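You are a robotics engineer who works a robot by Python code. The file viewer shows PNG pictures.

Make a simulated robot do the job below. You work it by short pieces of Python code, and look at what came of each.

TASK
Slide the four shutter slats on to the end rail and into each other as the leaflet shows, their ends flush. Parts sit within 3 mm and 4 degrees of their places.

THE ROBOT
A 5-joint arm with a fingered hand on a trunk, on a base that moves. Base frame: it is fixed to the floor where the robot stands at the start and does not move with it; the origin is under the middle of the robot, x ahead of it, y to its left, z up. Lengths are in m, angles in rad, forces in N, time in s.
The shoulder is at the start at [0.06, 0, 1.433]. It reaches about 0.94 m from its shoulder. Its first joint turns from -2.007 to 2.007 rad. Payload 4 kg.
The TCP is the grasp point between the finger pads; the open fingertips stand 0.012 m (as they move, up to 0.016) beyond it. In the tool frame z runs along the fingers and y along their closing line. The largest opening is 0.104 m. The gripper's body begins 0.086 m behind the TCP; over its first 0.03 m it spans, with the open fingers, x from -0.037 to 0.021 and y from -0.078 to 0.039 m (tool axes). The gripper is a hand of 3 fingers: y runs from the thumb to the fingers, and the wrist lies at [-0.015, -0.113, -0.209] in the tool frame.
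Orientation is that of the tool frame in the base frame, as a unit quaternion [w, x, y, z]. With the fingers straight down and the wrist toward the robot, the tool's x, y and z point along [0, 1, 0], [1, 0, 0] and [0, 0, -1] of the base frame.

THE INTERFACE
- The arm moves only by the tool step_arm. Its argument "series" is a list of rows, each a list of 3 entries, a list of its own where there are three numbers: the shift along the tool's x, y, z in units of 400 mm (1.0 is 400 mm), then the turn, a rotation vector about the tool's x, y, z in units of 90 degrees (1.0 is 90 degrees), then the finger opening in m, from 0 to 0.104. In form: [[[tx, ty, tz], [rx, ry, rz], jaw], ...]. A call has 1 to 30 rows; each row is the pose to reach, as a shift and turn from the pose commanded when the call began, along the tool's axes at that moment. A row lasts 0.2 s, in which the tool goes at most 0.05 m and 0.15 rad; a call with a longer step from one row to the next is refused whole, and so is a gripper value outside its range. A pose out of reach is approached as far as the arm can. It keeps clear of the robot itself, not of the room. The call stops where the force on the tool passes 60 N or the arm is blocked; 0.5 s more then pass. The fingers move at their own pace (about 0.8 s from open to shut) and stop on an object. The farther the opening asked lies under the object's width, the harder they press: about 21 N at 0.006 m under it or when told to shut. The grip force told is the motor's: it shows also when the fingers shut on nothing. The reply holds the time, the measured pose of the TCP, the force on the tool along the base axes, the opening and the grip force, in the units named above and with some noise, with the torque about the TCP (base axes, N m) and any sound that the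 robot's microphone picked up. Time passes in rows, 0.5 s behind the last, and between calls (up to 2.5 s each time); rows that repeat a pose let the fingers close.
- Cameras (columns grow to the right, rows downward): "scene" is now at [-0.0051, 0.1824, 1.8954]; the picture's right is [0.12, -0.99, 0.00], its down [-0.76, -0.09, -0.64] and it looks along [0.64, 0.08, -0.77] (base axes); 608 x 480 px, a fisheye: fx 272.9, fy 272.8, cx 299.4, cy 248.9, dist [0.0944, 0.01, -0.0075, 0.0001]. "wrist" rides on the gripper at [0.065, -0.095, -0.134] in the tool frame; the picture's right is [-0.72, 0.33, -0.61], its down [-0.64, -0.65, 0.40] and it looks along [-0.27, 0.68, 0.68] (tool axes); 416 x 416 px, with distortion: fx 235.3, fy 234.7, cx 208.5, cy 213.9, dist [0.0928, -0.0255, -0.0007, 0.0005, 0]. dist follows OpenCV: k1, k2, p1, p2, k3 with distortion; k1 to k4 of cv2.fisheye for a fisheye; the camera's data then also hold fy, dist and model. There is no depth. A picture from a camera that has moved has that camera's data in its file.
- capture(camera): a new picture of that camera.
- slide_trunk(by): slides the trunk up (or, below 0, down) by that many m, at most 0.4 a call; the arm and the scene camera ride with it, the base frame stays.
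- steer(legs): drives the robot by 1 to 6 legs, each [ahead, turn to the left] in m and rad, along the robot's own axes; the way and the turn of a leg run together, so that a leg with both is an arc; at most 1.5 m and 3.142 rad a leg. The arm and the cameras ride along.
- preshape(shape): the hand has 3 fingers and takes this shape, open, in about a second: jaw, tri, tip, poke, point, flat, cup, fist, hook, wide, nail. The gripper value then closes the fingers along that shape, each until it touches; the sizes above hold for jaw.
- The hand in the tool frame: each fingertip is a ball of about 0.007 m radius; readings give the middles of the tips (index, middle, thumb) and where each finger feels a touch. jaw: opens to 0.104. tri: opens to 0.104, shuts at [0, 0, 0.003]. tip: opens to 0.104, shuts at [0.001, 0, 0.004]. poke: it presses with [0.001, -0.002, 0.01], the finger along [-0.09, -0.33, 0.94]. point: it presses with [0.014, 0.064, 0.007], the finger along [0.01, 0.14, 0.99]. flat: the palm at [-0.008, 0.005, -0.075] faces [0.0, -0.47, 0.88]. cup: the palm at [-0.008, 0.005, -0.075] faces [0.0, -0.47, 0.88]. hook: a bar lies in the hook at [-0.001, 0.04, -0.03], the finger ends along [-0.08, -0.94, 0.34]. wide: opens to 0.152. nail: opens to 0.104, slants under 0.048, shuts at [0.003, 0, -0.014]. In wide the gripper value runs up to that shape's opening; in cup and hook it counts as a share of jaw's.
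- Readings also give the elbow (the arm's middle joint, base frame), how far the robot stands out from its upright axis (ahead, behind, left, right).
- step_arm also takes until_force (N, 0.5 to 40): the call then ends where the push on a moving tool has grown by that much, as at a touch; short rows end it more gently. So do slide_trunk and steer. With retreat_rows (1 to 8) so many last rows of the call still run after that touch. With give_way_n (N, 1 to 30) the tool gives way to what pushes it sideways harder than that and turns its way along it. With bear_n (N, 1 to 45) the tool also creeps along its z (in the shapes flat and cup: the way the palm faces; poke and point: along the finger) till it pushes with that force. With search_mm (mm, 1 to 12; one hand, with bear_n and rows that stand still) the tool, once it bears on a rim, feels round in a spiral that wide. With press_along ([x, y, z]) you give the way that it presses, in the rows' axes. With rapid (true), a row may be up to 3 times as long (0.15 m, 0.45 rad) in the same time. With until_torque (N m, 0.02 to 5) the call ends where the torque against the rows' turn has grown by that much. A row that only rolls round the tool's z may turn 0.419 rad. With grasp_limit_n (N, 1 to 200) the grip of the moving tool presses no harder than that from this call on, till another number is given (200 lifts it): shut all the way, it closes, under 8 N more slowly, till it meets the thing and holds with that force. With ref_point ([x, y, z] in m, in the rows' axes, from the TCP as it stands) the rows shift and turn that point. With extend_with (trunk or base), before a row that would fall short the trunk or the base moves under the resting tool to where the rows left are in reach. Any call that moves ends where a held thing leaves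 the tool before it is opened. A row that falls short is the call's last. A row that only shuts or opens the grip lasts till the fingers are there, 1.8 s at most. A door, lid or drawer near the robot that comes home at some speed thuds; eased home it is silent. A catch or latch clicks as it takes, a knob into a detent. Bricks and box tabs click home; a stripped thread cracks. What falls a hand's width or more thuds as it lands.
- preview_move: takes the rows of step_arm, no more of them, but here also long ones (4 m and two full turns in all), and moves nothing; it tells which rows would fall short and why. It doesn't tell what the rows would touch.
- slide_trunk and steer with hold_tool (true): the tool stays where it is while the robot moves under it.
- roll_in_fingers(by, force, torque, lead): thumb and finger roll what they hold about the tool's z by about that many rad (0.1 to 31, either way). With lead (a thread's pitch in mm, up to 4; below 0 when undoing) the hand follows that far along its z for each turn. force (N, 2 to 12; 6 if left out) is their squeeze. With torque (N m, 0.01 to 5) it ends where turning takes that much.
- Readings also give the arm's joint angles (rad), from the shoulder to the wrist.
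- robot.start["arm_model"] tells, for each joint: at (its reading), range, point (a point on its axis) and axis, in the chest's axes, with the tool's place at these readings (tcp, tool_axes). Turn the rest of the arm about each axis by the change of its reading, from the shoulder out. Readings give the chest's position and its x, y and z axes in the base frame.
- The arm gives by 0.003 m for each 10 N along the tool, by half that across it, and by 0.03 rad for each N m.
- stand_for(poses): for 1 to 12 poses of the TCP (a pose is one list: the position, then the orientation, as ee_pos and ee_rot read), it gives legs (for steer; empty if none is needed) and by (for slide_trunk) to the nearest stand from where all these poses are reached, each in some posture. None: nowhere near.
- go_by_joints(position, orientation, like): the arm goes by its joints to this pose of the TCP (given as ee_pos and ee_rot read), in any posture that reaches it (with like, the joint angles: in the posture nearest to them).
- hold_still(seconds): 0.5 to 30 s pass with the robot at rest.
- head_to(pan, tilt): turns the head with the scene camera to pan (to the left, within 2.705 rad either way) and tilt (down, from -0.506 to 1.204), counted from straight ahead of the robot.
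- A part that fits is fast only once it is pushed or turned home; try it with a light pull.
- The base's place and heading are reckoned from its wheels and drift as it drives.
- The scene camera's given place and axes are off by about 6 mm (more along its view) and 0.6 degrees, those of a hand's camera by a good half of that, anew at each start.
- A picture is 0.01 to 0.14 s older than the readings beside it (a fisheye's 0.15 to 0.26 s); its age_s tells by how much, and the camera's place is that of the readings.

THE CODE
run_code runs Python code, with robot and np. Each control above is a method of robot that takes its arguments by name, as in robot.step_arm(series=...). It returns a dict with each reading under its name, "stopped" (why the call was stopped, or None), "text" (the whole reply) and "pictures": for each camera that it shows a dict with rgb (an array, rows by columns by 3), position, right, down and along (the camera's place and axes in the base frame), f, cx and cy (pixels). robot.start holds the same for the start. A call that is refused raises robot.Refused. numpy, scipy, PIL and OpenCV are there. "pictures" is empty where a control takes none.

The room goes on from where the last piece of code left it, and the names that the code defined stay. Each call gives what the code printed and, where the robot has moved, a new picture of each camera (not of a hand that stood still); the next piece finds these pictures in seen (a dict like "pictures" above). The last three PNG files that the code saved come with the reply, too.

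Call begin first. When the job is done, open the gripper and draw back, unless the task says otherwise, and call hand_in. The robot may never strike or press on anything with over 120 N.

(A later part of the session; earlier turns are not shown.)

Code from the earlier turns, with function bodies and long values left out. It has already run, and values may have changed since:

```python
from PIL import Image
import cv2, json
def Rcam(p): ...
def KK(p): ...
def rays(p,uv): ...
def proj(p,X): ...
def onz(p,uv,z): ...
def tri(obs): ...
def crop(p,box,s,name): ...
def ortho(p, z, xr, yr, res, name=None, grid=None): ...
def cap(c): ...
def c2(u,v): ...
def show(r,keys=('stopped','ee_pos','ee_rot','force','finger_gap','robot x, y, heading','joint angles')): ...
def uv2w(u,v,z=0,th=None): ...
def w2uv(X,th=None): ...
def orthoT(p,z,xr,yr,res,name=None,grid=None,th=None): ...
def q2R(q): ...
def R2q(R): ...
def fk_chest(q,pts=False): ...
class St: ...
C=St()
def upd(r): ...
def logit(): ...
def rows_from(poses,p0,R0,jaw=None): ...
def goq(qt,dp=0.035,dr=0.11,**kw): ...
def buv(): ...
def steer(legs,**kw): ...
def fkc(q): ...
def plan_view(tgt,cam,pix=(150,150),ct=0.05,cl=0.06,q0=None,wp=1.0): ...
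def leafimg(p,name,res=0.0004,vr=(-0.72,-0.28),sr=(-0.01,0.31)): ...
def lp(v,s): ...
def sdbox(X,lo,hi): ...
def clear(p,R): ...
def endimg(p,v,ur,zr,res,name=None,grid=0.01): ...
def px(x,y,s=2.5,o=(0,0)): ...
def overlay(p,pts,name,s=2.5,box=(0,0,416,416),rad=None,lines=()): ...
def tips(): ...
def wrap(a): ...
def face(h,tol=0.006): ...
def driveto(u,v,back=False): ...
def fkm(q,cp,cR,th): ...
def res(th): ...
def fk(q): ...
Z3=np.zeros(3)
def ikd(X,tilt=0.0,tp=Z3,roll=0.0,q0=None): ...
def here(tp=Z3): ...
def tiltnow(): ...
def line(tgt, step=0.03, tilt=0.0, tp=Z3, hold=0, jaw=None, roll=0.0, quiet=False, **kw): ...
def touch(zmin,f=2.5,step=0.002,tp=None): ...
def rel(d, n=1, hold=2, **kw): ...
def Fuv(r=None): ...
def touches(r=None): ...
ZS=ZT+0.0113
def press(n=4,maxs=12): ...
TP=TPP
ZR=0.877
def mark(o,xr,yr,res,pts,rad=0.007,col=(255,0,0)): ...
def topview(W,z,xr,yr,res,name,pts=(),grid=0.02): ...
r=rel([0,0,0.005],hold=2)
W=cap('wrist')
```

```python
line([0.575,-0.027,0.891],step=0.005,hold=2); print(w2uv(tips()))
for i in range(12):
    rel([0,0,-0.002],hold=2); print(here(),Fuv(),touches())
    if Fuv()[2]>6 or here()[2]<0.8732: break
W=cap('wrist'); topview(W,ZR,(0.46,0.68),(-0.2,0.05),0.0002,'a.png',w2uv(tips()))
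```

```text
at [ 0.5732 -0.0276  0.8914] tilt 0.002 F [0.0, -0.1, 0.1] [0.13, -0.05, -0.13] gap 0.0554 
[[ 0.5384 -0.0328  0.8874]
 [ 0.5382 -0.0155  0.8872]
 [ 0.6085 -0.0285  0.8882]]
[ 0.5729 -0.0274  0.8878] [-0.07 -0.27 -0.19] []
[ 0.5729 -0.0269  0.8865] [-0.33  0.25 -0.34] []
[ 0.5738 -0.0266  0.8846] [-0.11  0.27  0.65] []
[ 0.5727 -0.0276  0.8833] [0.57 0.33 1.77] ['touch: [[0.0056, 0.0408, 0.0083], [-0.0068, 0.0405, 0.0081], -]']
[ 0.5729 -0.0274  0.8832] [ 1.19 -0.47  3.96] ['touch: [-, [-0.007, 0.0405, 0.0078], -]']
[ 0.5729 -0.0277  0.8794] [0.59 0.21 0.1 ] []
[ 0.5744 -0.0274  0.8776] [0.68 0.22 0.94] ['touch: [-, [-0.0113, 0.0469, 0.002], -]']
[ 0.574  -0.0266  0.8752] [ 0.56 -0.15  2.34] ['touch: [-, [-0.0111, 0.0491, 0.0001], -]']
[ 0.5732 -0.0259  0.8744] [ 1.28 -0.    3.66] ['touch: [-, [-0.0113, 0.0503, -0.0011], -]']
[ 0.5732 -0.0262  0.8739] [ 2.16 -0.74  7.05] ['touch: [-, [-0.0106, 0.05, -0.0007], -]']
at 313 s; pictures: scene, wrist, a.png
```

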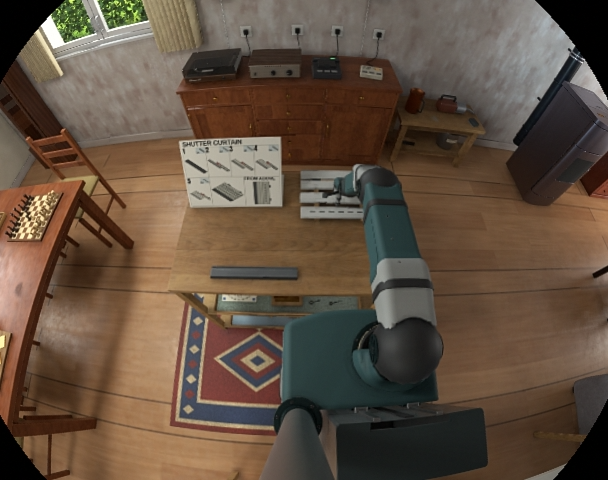

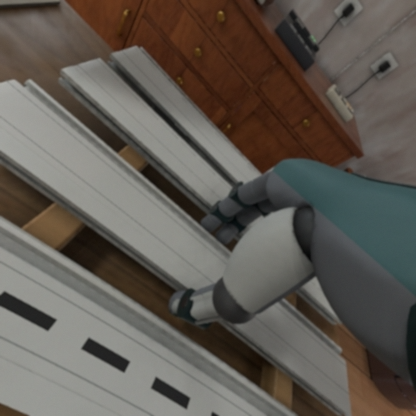

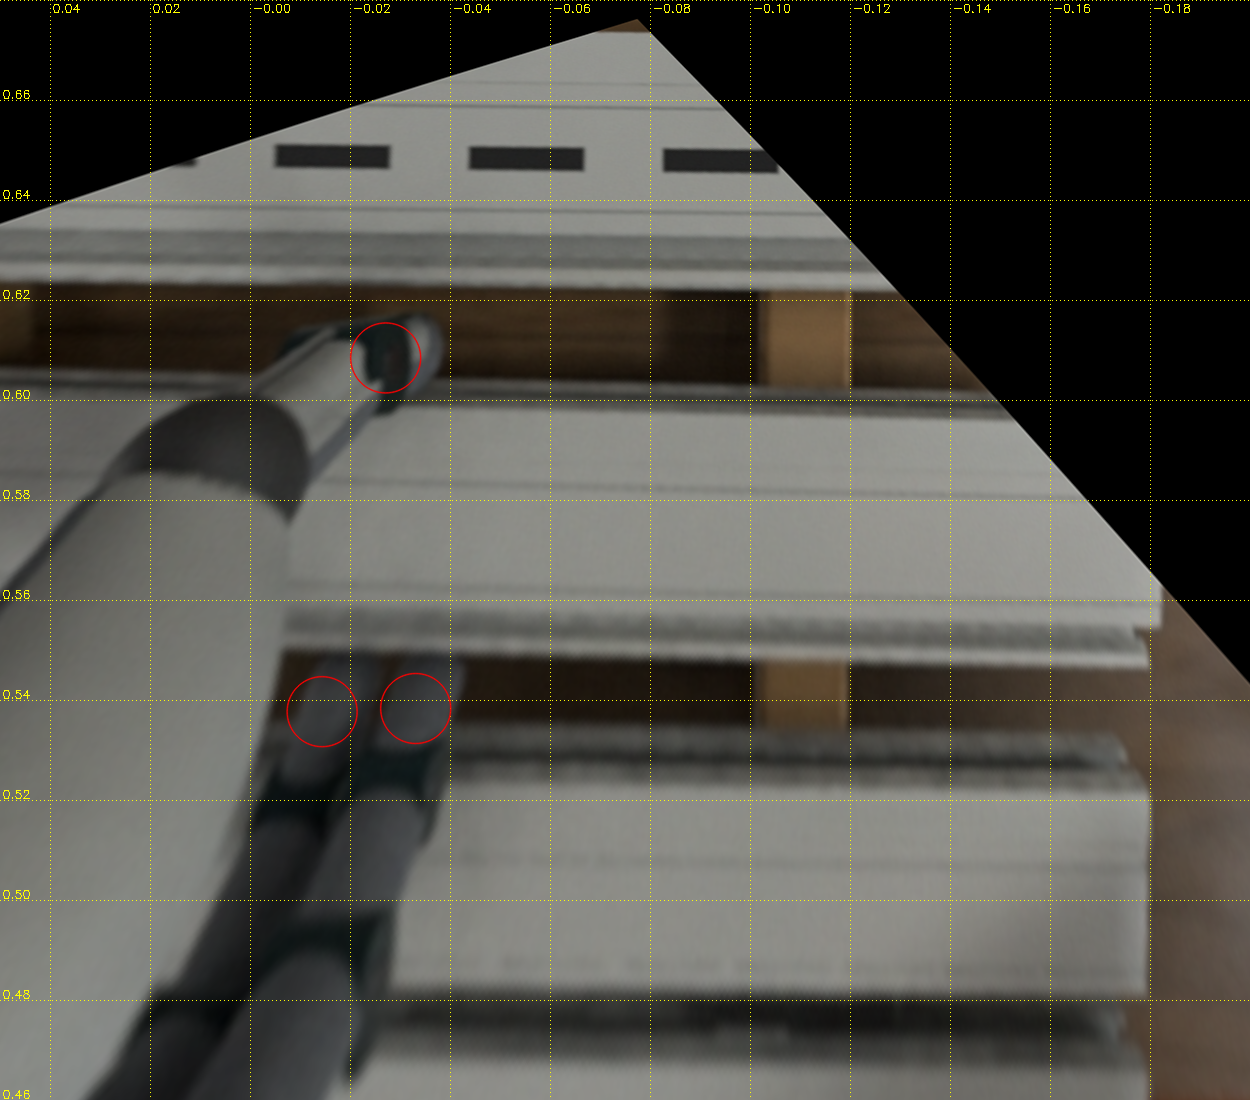

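```python
C.jaw=0.040
r=rel([0.001,0,0],hold=5,grasp_limit_n=12); print(here(),r['finger_gap'],r['grasp_force'],r['fingertips'],touches(),Fuv())
for i in range(3):
    r=rel([0,0,0.004],n=2,hold=2); print(here(),r['finger_gap'],r['grasp_force'],touches(),Fuv(),r['stopped'])
    if r['finger_gap']<0.044: break
W=cap('wrist'); topview(W,here()[2]+0.005,(0.46,0.68),(-0.2,0.05),0.0002,'a.png',w2uv(tips()))
```

```text
[ 0.5751 -0.0272  0.8727] 0.0471 12.0 [[0.0047, 0.0312, 0.0036], [-0.0112, 0.0322, 0.0037], [0.0002, -0.0322, 0.0031]] ['touch: [[0.0065, 0.0265, 0.0047], [-0.011, 0.0272, 0.0038], [0.0, -0.0269, 0.0044]]'] [0.27 0.52 4.13]
[ 0.5741 -0.0286  0.8748] 0.0472 12.3 ['touch: [[0.0053, 0.0268, 0.0032], [-0.0111, 0.0276, 0.0039], [0.0001, -0.0273, 0.003]]'] [-0.04 -0.03 -0.34] None
[ 0.5739 -0.0282  0.8784] 0.0474 11.9 ['touch: [[0.0055, 0.0266, 0.0043], [-0.0111, 0.0266, 0.0034], [-0.0012, -0.0279, 0.0028]]'] [-0.07  0.06 -0.64] None
[ 0.5741 -0.028   0.884 ] 0.0474 11.7 ['touch: [[0.0057, 0.0265, 0.0032], [-0.0112, 0.0276, 0.0034], [-0.0005, -0.0281, 0.0026]]'] [ 0.3  -0.13 -0.96] None
at 318 s; pictures: scene, wrist, a.png
```

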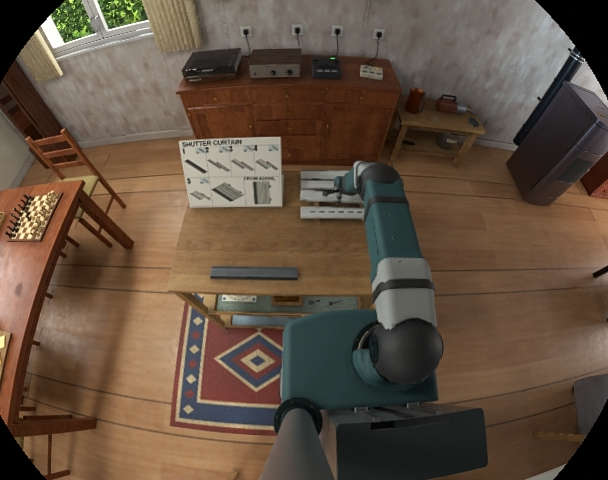

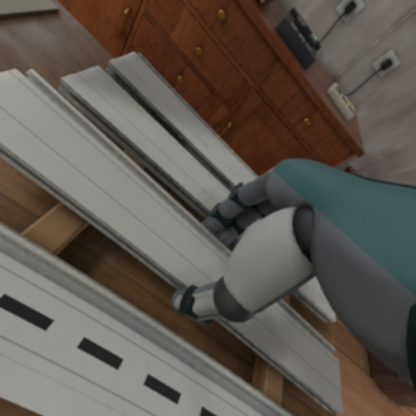

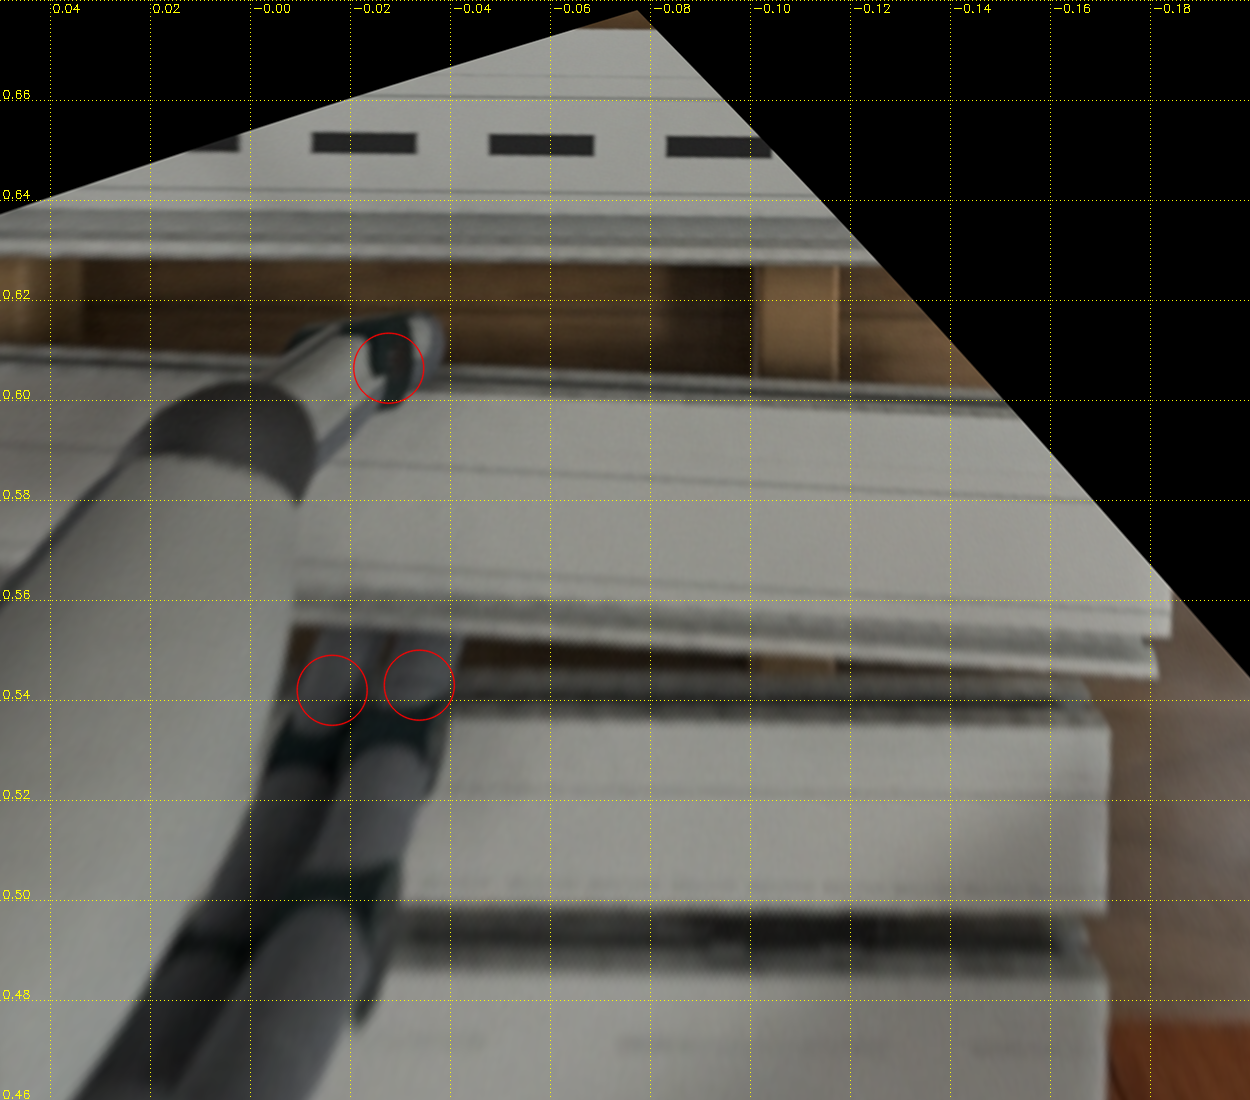

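```python
line([0.574,-0.028,0.91],step=0.008); print(touches())
line([0.76,-0.03,0.905],step=0.02); print(touches())
line([0.865,-0.030,0.868],step=0.015,hold=2); print(touches(),C.r['fingertips'])
W=cap('wrist'); topview(W,here()[2]+0.002,(0.80,0.96),(-0.25,0.05),0.00025,'a.png',w2uv(tips()))
S=cap('scene'); orthoT(S,ZS,(0.55,1.05),(-0.75,0.25),0.001,'b.png',0.05)
```

```text
at [ 0.5752 -0.0277  0.9093] tilt 0.007 F [0.1, 0.1, 0.4]  gap 0.0483 
['touch: [[0.0058, 0.0271, 0.0032], [-0.0104, 0.0275, 0.0039], [0.0001, -0.0267, 0.0032]]']
at [ 0.7598 -0.03    0.9061] tilt -0.005 F [-0.1, 0.2, -0.6]  gap 0.0482 
['touch: [[0.0062, 0.027, 0.0036], [-0.0107, 0.0268, 0.004], [-0.0002, -0.0273, 0.0036]]']
at [ 0.8652 -0.0307  0.8679] tilt -0.002 F [0.6, 0.6, -1.0] [-0.23, -0.29, -0.65] gap 0.0482 
['touch: [[0.006, 0.0269, 0.0044], [-0.0113, 0.0271, 0.0043], [-0.0005, -0.0269, 0.0031]]'] [[0.0062, 0.0309, 0.004], [-0.0112, 0.0322, 0.0037], [0.0002, -0.0317, 0.0026]]
at 324 s; pictures: scene, wrist, a.png, b.png
```

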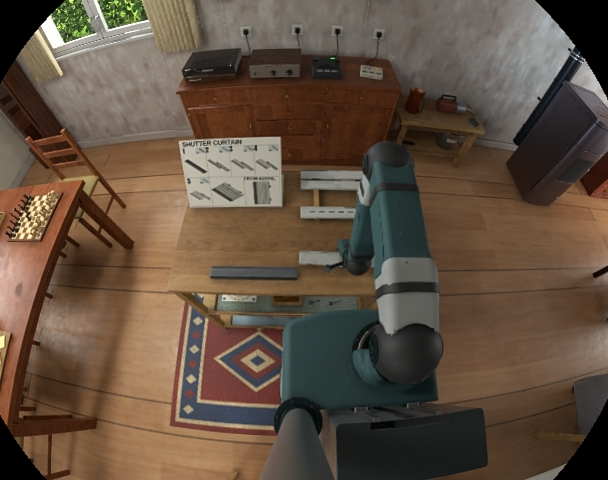

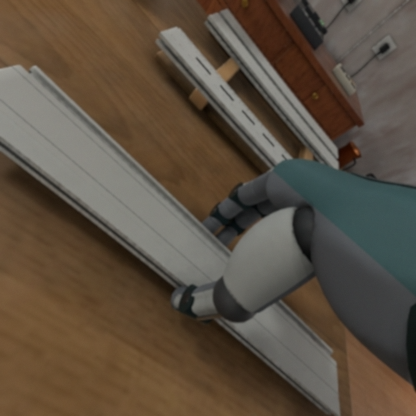

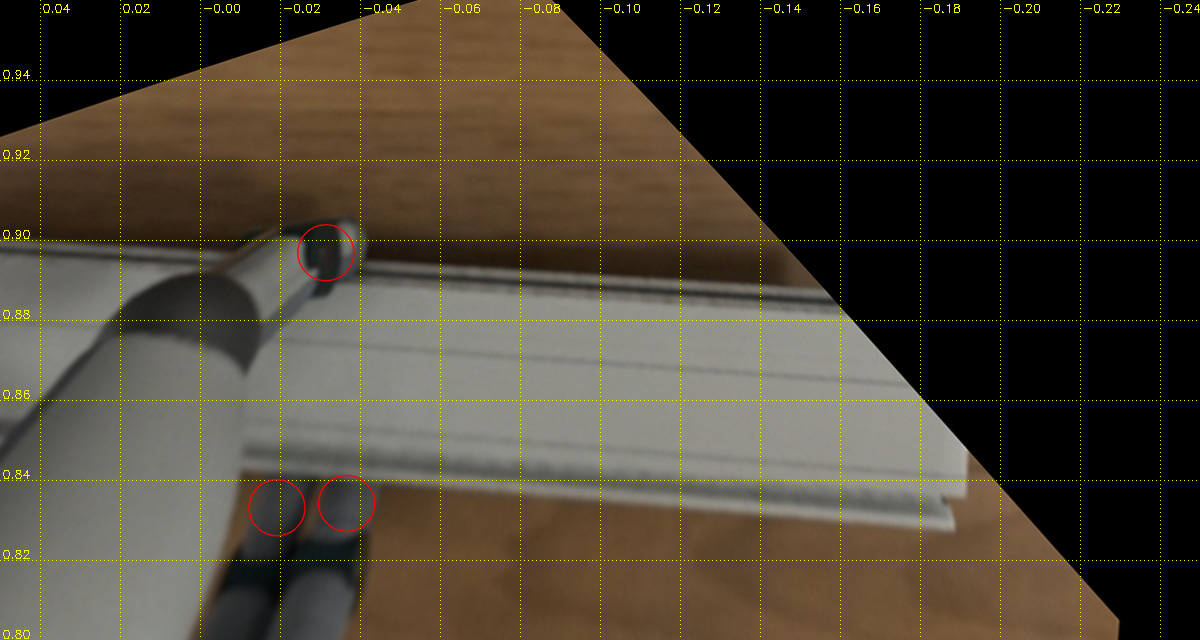

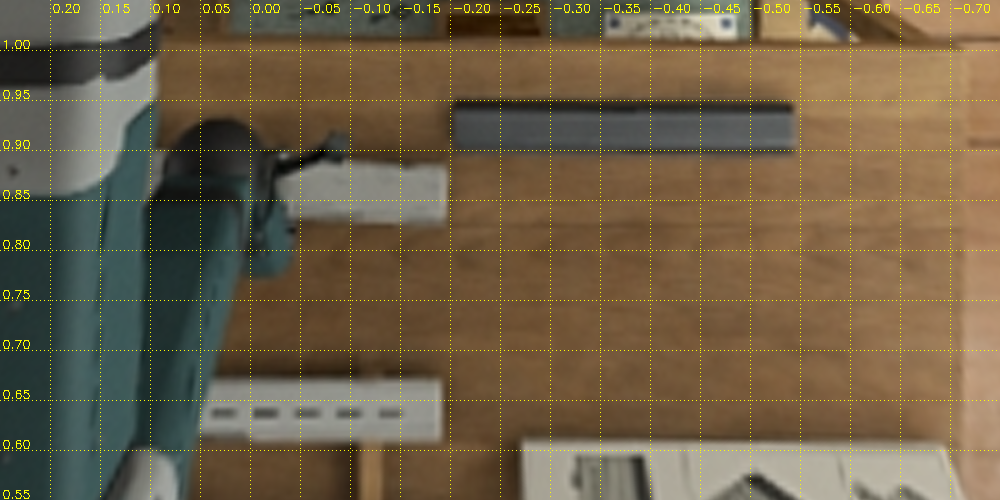

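```python
for ro in (-0.03,0,0.03):
    p,R=fk(ikd(C.p,0,Z3,ro)); print(ro,w2uv(R[:,0]),w2uv(R[:,1]))
sg=1 if w2uv(fk(ikd(C.p,0,Z3,0.03))[1][:,0])[0]>w2uv(fk(ikd(C.p,0,Z3,0.0))[1][:,0])[0] else -1
ro=0.03*sg
line([0.869,-0.031,0.858],step=0.004,roll=ro,hold=2); print(touches())
for i in range(8):
    rel([0,0,-0.0012],hold=2); print(here(),Fuv(),touches())
    if Fuv()[2]>0.9: break
W=cap('wrist'); topview(W,ZS+0.002,(0.80,0.96),(-0.25,0.05),0.00025,'a.png',w2uv(tips()))
```

```text
-0.03 [ 0.0164 -0.9997 -0.0168] [-0.9999 -0.0164 -0.0002]
0 [-0.0103 -0.9999  0.0013] [-0.9999  0.0103  0.    ]
0.03 [-0.0369 -0.9991  0.0193] [-0.9993  0.0369 -0.0002]
at [ 0.869  -0.0308  0.8579] tilt 0.001 F [0.7, 0.7, 0.2] [0.36, 0.15, -0.52] gap 0.0484 
['touch: [[0.0066, 0.0272, 0.0041], [-0.0109, 0.0271, 0.0039], [-0.0015, -0.0288, 0.0031]]']
[ 0.8685 -0.0308  0.8575] [-0.11  0.04 -1.06] ['touch: [[0.0049, 0.0268, 0.0035], [-0.0106, 0.0276, 0.0037], [0.0005, -0.0284, 0.0036]]']
[ 0.8671 -0.0309  0.8557] [ 0.16  0.19 -0.69] ['touch: [[0.0059, 0.0274, 0.0041], [-0.0109, 0.0271, 0.0032], [0.0003, -0.0278, 0.0021]]']
[ 0.8694 -0.0308  0.8548] [ 0.23  0.39 -0.49] ['touch: [[0.0061, 0.026, 0.0038], [-0.0108, 0.0276, 0.0042], [-0.0002, -0.0278, 0.0032]]']
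[ 0.8678 -0.0308  0.8544] [ 0.25  0.04 -0.66] ['touch: [[0.0064, 0.0269, 0.0038], [-0.0112, 0.027, 0.0037], [-0.0005, -0.0291, 0.0031]]']
[ 0.8685 -0.0302  0.8522] [ 0.01 -0.09 -0.22] ['touch: [[0.007, 0.0274, 0.0042], [-0.0107, 0.0272, 0.0039], [0.0005, -0.0281, 0.0028]]']
[ 0.8687 -0.0301  0.8519] [ 0.16 -0.26  1.34] ['touch: [[0.0067, 0.0279, 0.0053], [-0.0108, 0.0273, 0.0049], [0.0, -0.0284, 0.0031]]']
at 329 s; pictures: scene, wrist, a.png
```

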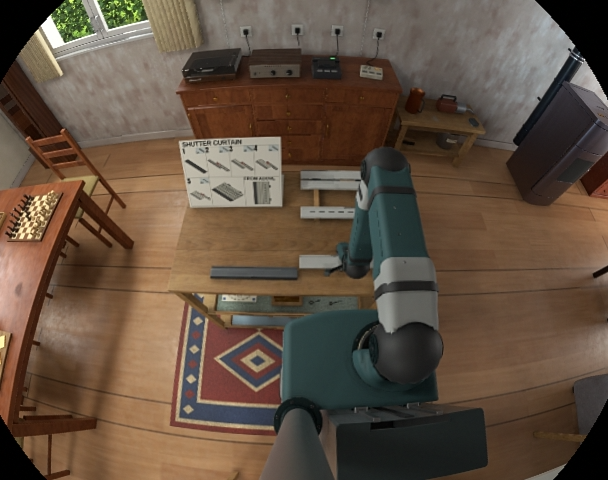

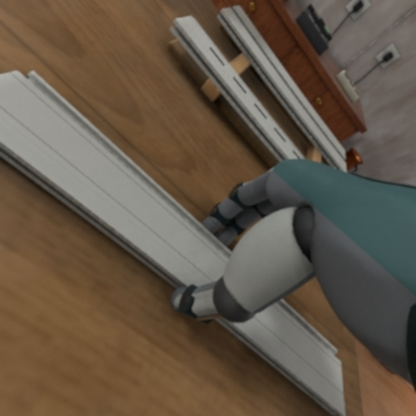

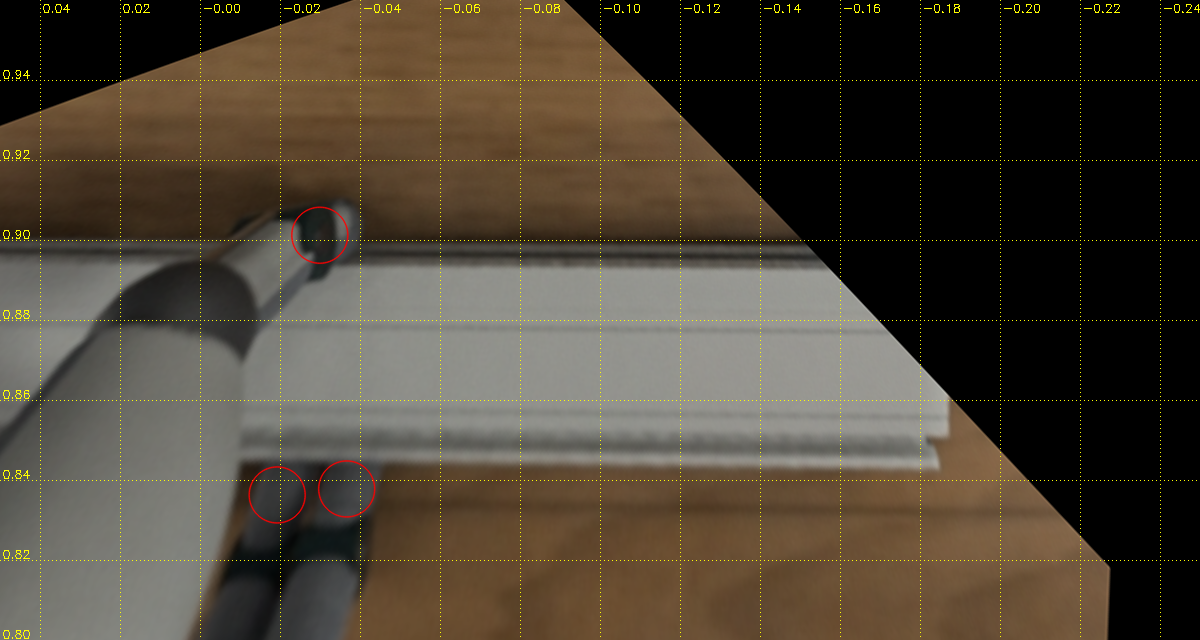

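```python
def release():
    for j in (0.05,0.055,0.062):
        C.jaw=j; rel([0,0,0],hold=1)
    rel([0,0,0.02],n=3,hold=0); rel([0,0,0.04],n=2,hold=0)
def topoke():
    upd(robot.preshape(shape='poke')); C.jaw=0.104; r=rel([0,0,0],hold=5); print(r['fingertips'][0])
release(); topoke()
line([0.865,-0.155,0.875],tp=TP,hold=3)
W=cap('wrist'); topview(W,ZS,(0.83,0.95),(-0.29,-0.10),0.00015,'a.png'); crop(W,(0,0,416,416),2.5,'b.png')
```

```text
[0.0005, 0.0092, 0.0046]
at [ 0.8646 -0.1541  0.8752] tilt 0.005 F [0.3, -0.8, 0.6] [-0.09, -0.12, 0.05] gap 0.0
at 339 s; pictures: scene, wrist, a.png, b.png
```

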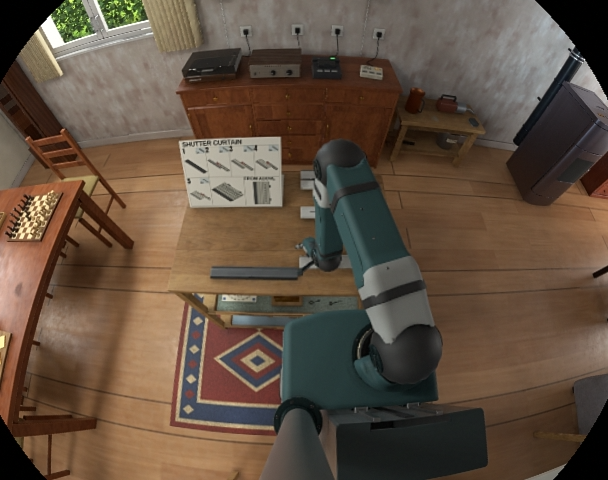

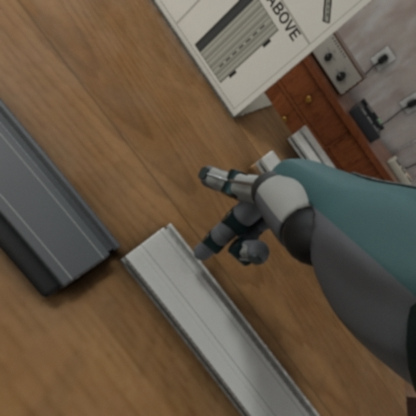

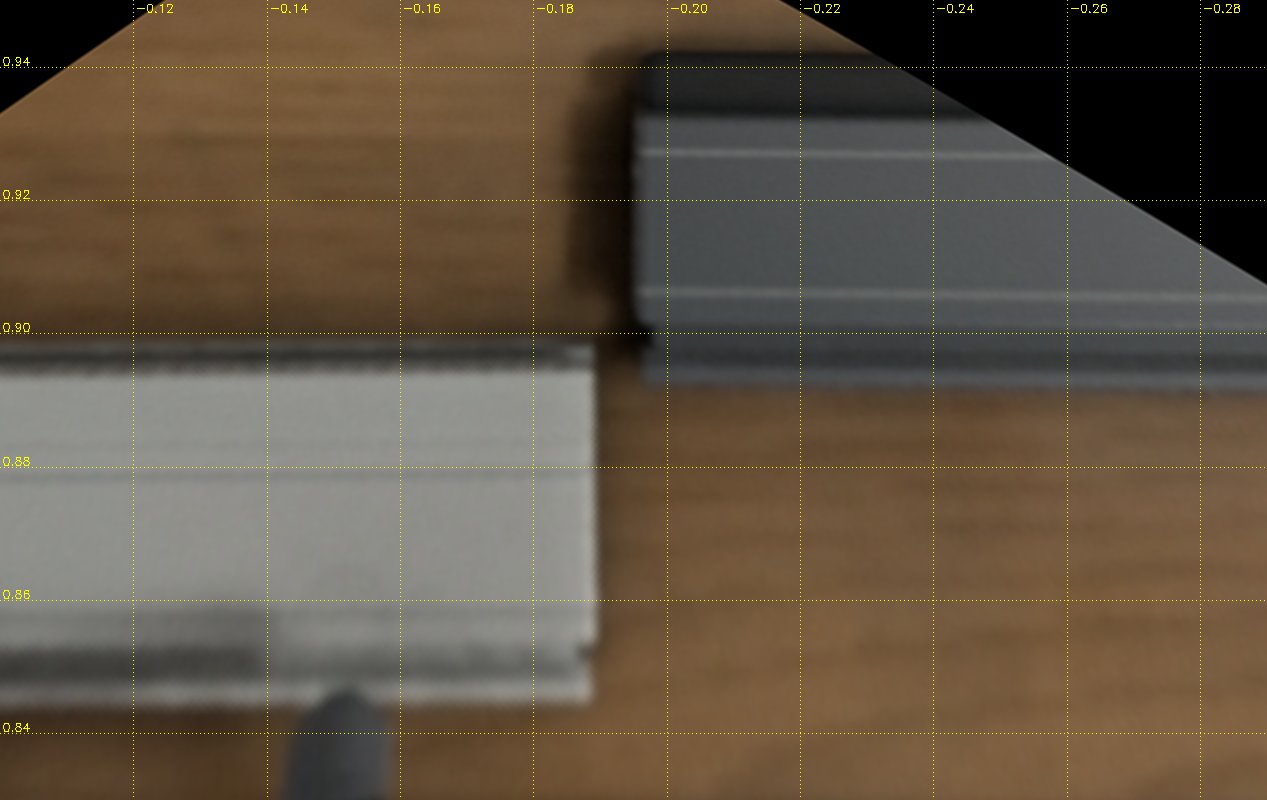

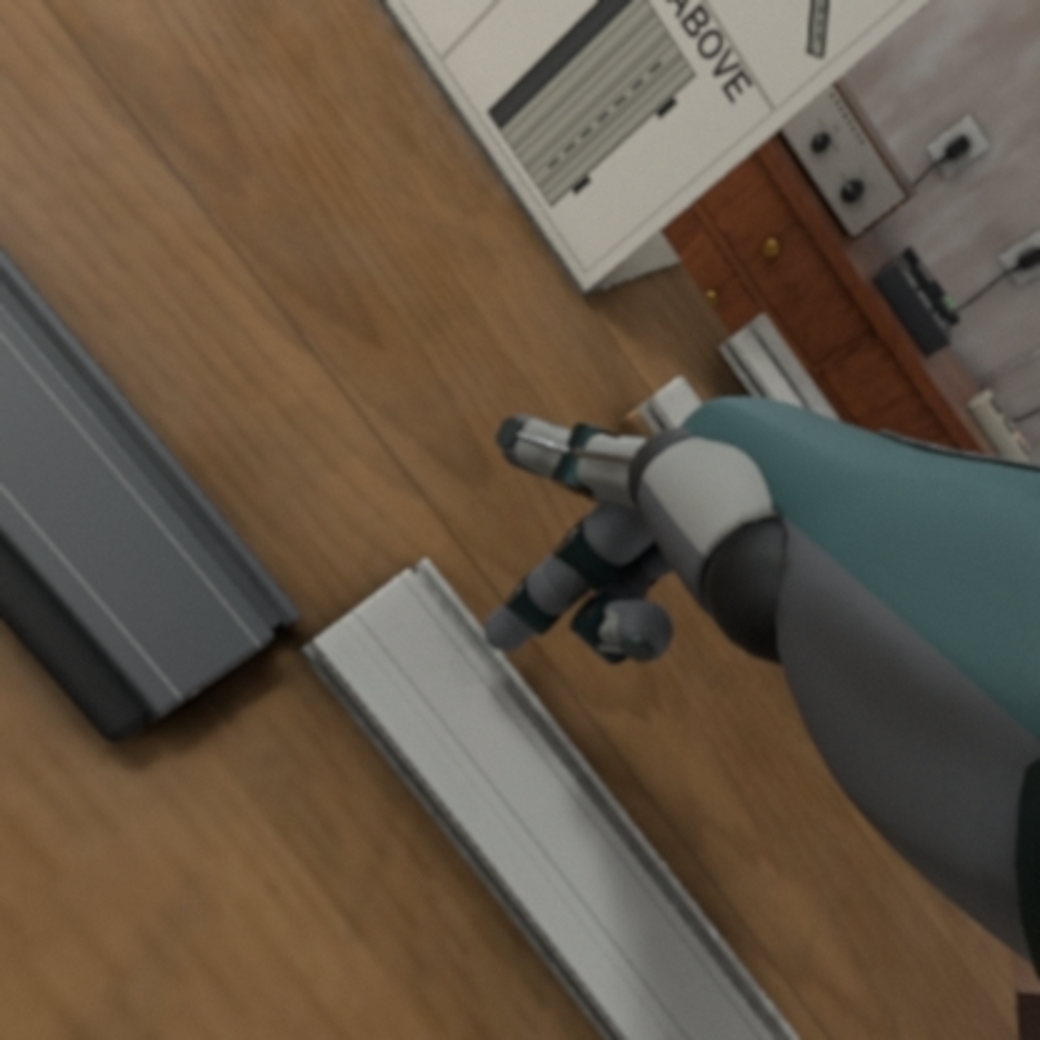

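```python
from scipy.ndimage import gaussian_filter1d as gf1, map_coordinates
r=upd(robot.hold_still(seconds=1.0)); print(r['fingertips'])
def avgcap(n=3):
    ps=[cap('wrist') for i in range(n)]; p=dict(ps[-1]); p['rgb']=np.mean([q['rgb'].astype(np.float32) for q in ps],0).round().astype(np.uint8); p['g']=np.mean([q['rgb'].astype(np.float32).mean(2) for q in ps],0); return p
def prof(p,ur,vr,z=None,slope=0,res=0.00005):
    z=ZS if z is None else z
    us=np.arange(ur[0],ur[1],res); vs=np.arange(vr[0],vr[1],0.0003); U,V=np.meshgrid(us,vs,indexing='ij')
    uv=proj(p,uv2w(U+slope*(V-np.mean(vr)),V,z)); g=p['g'] if 'g' in p else p['rgb'].astype(float).mean(2)
    ok=np.isfinite(uv).all(1)&(uv>1).all(1)&(uv<414).all(1)
    I=np.where(ok,map_coordinates(g,np.nan_to_num(uv[:,::-1].T),order=3,mode='nearest'),np.nan).reshape(U.shape)
    return us,np.nanmean(I,1)
def plotp(curves,name):
    Wd,H=1300,500; im=np.full((H,Wd,3),255,np.uint8); u0=min(c[0][0] for c in curves); u1=max(c[0][-1] for c in curves)
    for u in np.arange(np.ceil(u0*200)/200,u1,0.005):
        x=int((u-u0)/(u1-u0)*Wd); im[:,x]=220; cv2.putText(im,'%.3f'%u,(x-18,H-5),0,0.35,(0,0,0),1)
    for (us,I),col in zip(curves,[(255,0,0),(0,0,255),(0,150,0),(0,0,0)]):
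        ok=np.isfinite(I); cv2.polylines(im,[np.c_[(us[ok]-u0)/(u1-u0)*Wd,H-20-I[ok]*2.6].astype(np.int32)],False,col,1,cv2.LINE_AA)
    Image.fromarray(im).save(name)
W=avgcap()
plotp([prof(W,(0.84,0.95),(-0.183,-0.163)),prof(W,(0.84,0.95),(-0.225,-0.203))],'a.png')
def findline(p,u0,vr,sign,w=0.002,slope=0):
    us,I=prof(p,(u0-w-0.003,u0+w+0.003),vr,slope=slope)
    d=sign*(gf1(I,8,mode='nearest')-gf1(I,24,mode='nearest')); m=np.abs(us-u0)<=w
    i=np.argmax(np.where(m,d,-1e9)); return us[i],d[i]
print([findline(W,u,(-0.183,-0.163),-1) for u in (0.8785,0.858)],[findline(W,u,(-0.225,-0.203),1) for u in (0.906,0.927)])
```

```text
[[0.0007, 0.008, 0.0048], [-0.0099, -0.0037, -0.0467], [0.0364, 0.0398, -0.031]]
[(np.float64(0.8789499999999993), np.float32(3.8227234)), (np.float64(0.8580499999999994), np.float32(2.753296))] [(np.float64(0.9061499999999995), np.float32(7.7093735)), (np.float64(0.9270999999999995), np.float32(9.191986))]
at 340 s; pictures: scene, wrist, a.png
```

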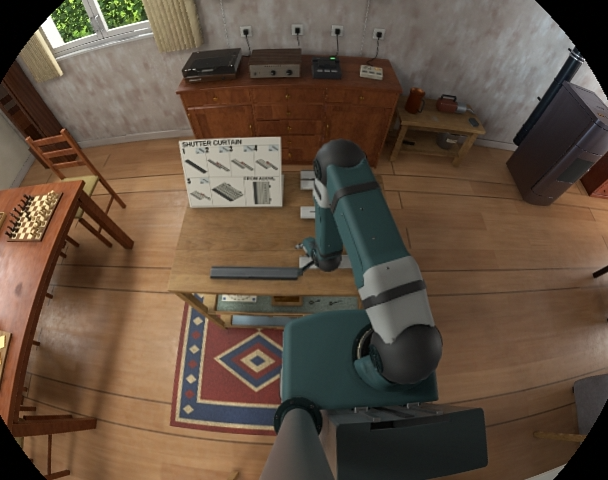

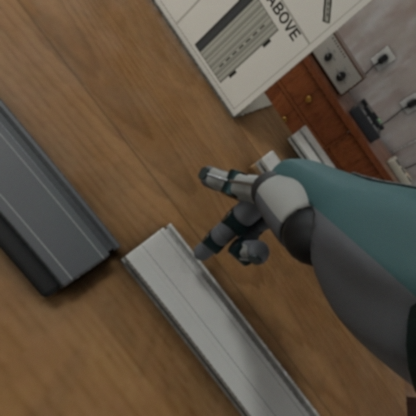

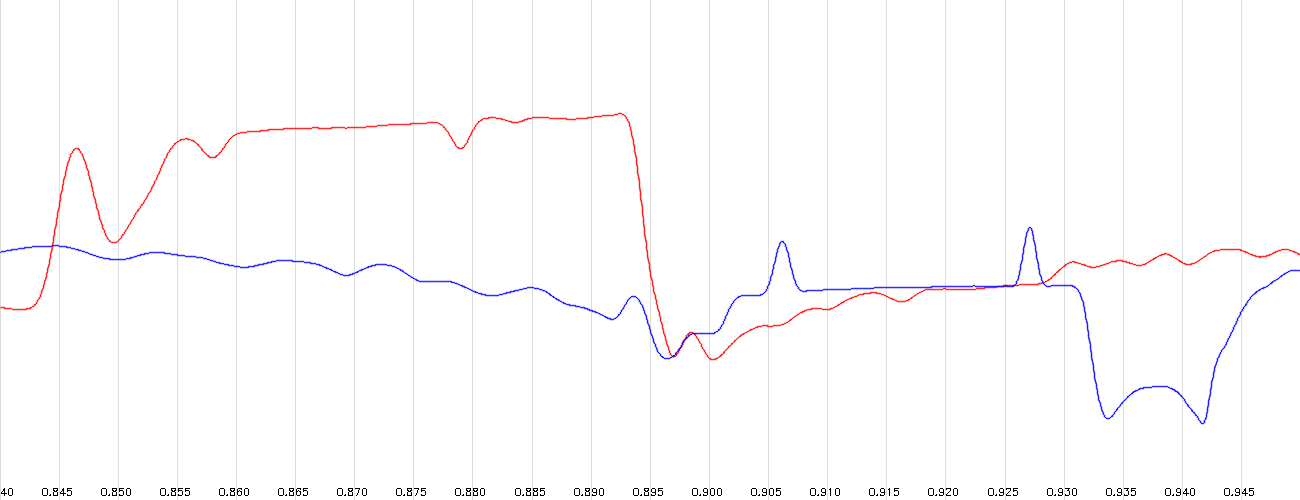

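```python
def topoke():
    C.jaw=0.104
    if C.r['shape']!='jaw': upd(robot.preshape(shape='jaw'))
    rel([0,0,0],hold=5); upd(robot.preshape(shape='poke')); r=rel([0,0,0],hold=5); print(r['fingertips'])
rel([0,0,0.04],n=2,hold=0); topoke()
line([0.84,0.10,0.89],tp=TP,hold=3)
W=avgcap(); topview(W,ZS,(0.82,0.95),(-0.06,0.2),0.0002,'a.png')
```

```text
[[0.0023, 0.0012, 0.0028], [-0.0091, -0.004, -0.0477], [0.0063, -0.0026, -0.0407]]
at [0.8387 0.0989 0.8901] tilt -0.001 F [0.0, -0.3, -0.1] [-0.05, 0.47, 0.18] gap 0.0
at 349 s; pictures: scene, wrist, a.png
```

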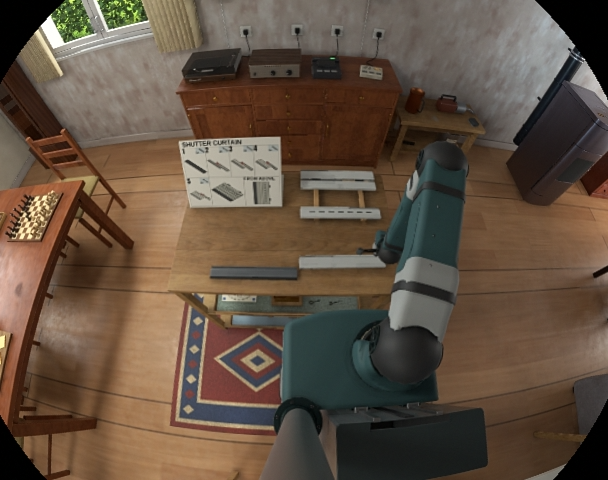

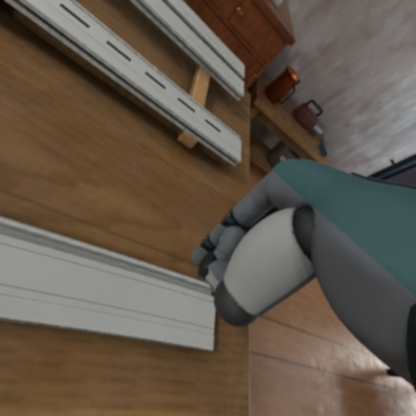

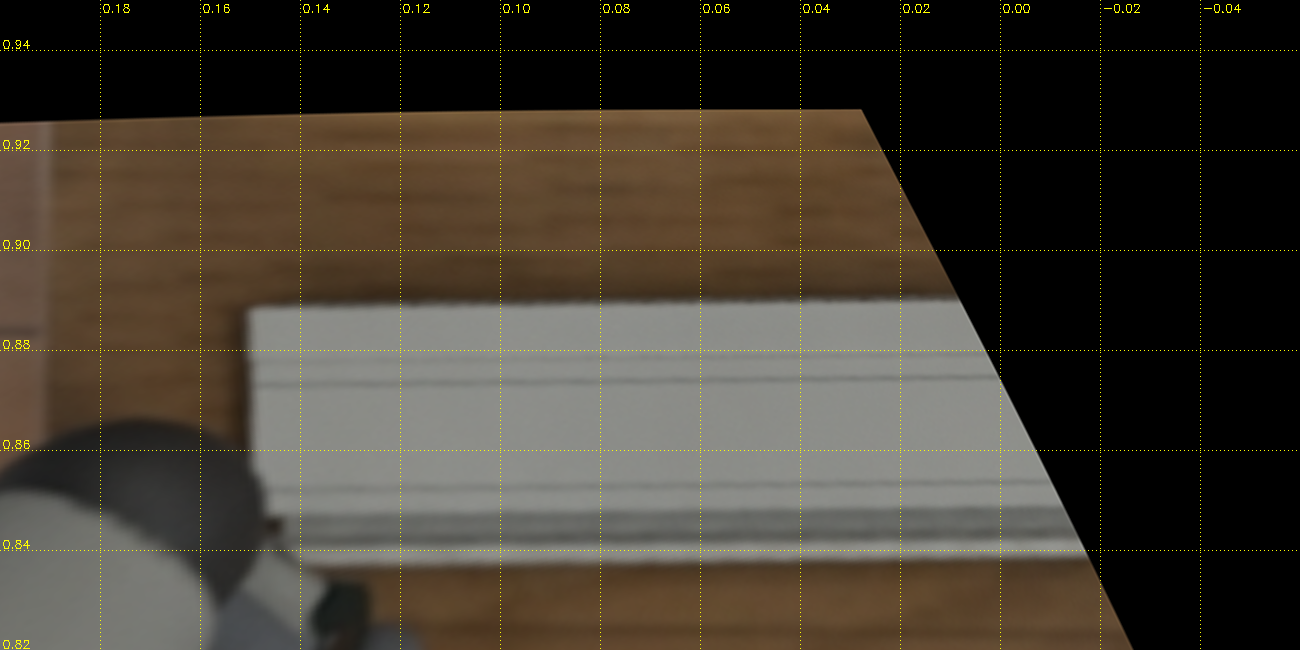

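```python
def pairfit(p,u1,vr,sign=-1,w=0.006,nw=3):
    # u of the nearer engraved line (line 1) against v; the second line lies 21 mm behind it
    e=np.linspace(vr[0],vr[1],nw+1); out=[]
    us,I=prof(p,(u1-0.021-w-0.004,u1+w+0.004),vr); d=sign*(gf1(I,8,mode='nearest')-gf1(I,24,mode='nearest')); d=np.nan_to_num(d)
    k=int(round(0.02095/0.00005)); sc=np.minimum(d[k:],d[:-k]*1.5); uu=us[k:]; sc=np.where(np.abs(uu-u1)<=w,sc,-9)
    u1=uu[np.argmax(sc)]
    for a,b in zip(e[:-1],e[1:]):
        l1,s1=findline(p,u1,(a,b),sign,w=0.0015); l2,s2=findline(p,u1-0.02095,(a,b),sign,w=0.0015); out.append(((a+b)/2,l1,l2,s1,s2))
    o=np.array(out,float); mid=(o[:,1]+o[:,2])/2; sl,ic=np.polyfit(o[:,0],mid,1)
    return dict(f=(lambda v:ic+sl*v+0.010475),slope=sl,sp=np.mean(o[:,1]-o[:,2]),q=o[:,3:].min(),res=np.abs(mid-ic-sl*o[:,0]).max())
def pf(m,v): return 'u %.4f slope %.4f sp %.4f q %.1f res %.4f'%(m['f'](v),m['slope'],m['sp'],m['q'],m['res'])
m=pairfit(W,0.874,(0.03,0.13)); print(pf(m,0.125))
ZP=0.851
u=m['f'](0.125)
line([u-0.051,0.125,0.88],tp=TP); line([u-0.051,0.125,ZP],tp=TP,step=0.01,hold=1)
line([u-0.036,0.125,ZP],tp=TP,step=0.002,hold=3); print(touches())
W=avgcap(); m=pairfit(W,u+0.008,(0.05,0.12)); print(pf(m,0.125)); topview(W,ZS,(0.82,0.95),(-0.06,0.2),0.0002,'a.png',w2uv(tips())[:1])
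```

```text
u 0.8733 slope -0.0113 sp 0.0211 q 4.2 res 0.0000
at [0.8228 0.1247 0.8799] tilt -0.004 F [-0.8, -0.1, -0.3]  gap 0.0 
at [0.8224 0.1254 0.8521] tilt -0.003 F [0.5, -1.1, -0.7]  gap 0.0 
at [0.8364 0.1264 0.8518] tilt 0.006 F [0.2, -0.4, 0.7] [-0.02, -0.31, 0.66] gap 0.0 
['touch: [[0.0013, -0.0038, 0.0073], -, -]']
u 0.8765 slope -0.0032 sp 0.0208 q 4.8 res 0.0000
at 354 s; pictures: scene, wrist, a.png
```

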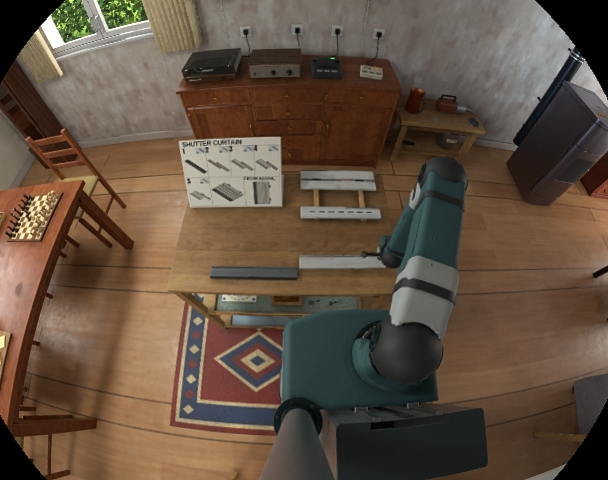

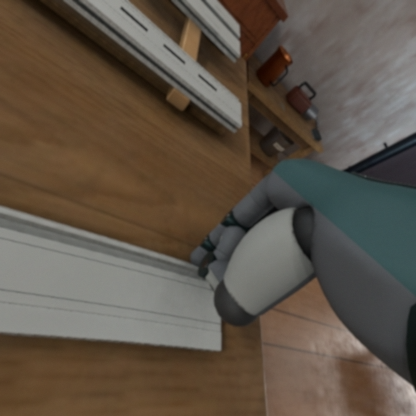

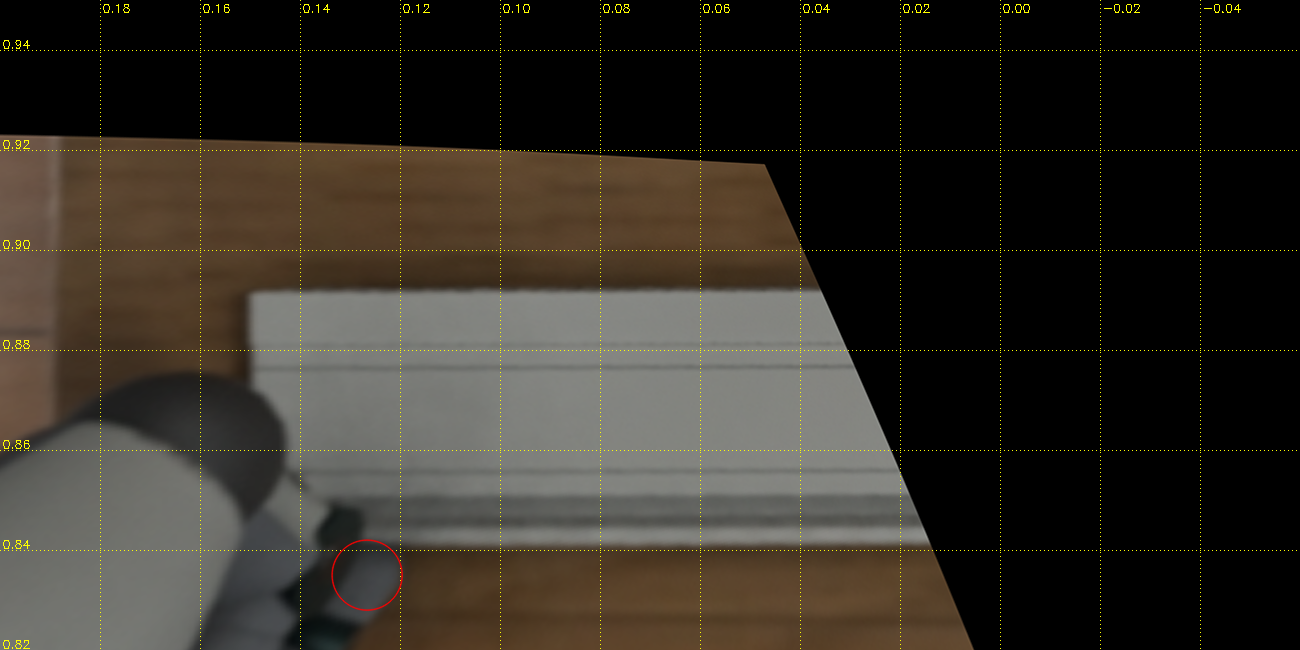

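```python
line([0.8455,0.126,ZP],tp=TP,step=0.002,hold=3); print(touches())
W=avgcap(); m=pairfit(W,0.885,(0.05,0.12)); print(pf(m,0.125))
rel([-0.006,0,0],hold=0); rel([0,0,0.03],n=1,hold=0)
line([0.832,-0.15,0.88],tp=TP); line([0.832,-0.15,ZP],tp=TP,step=0.01,hold=3)
W=avgcap(); topview(W,ZS,(0.82,0.95),(-0.29,-0.10),0.00015,'a.png',w2uv(tips())[:1]); crop(W,(0,0,416,416),2.5,'b.png')
```

```text
at [0.8467 0.1261 0.8501] tilt 0.004 F [-0.2, 0.3, -0.2] [-0.17, 0.24, 0.29] gap 0.0 
['touch: [[0.0, -0.0048, 0.0062], -, -]']
u 0.8863 slope 0.0268 sp 0.0210 q 4.7 res 0.0000
at [ 0.8307 -0.1494  0.88  ] tilt -0.004 F [0.5, 0.6, 0.2]  gap 0.0 
at [ 0.8318 -0.1507  0.8496] tilt -0.002 F [0.2, -1.0, 0.2] [0.31, -0.03, 0.08] gap 0.0
at 361 s; pictures: scene, wrist, a.png, b.png
```

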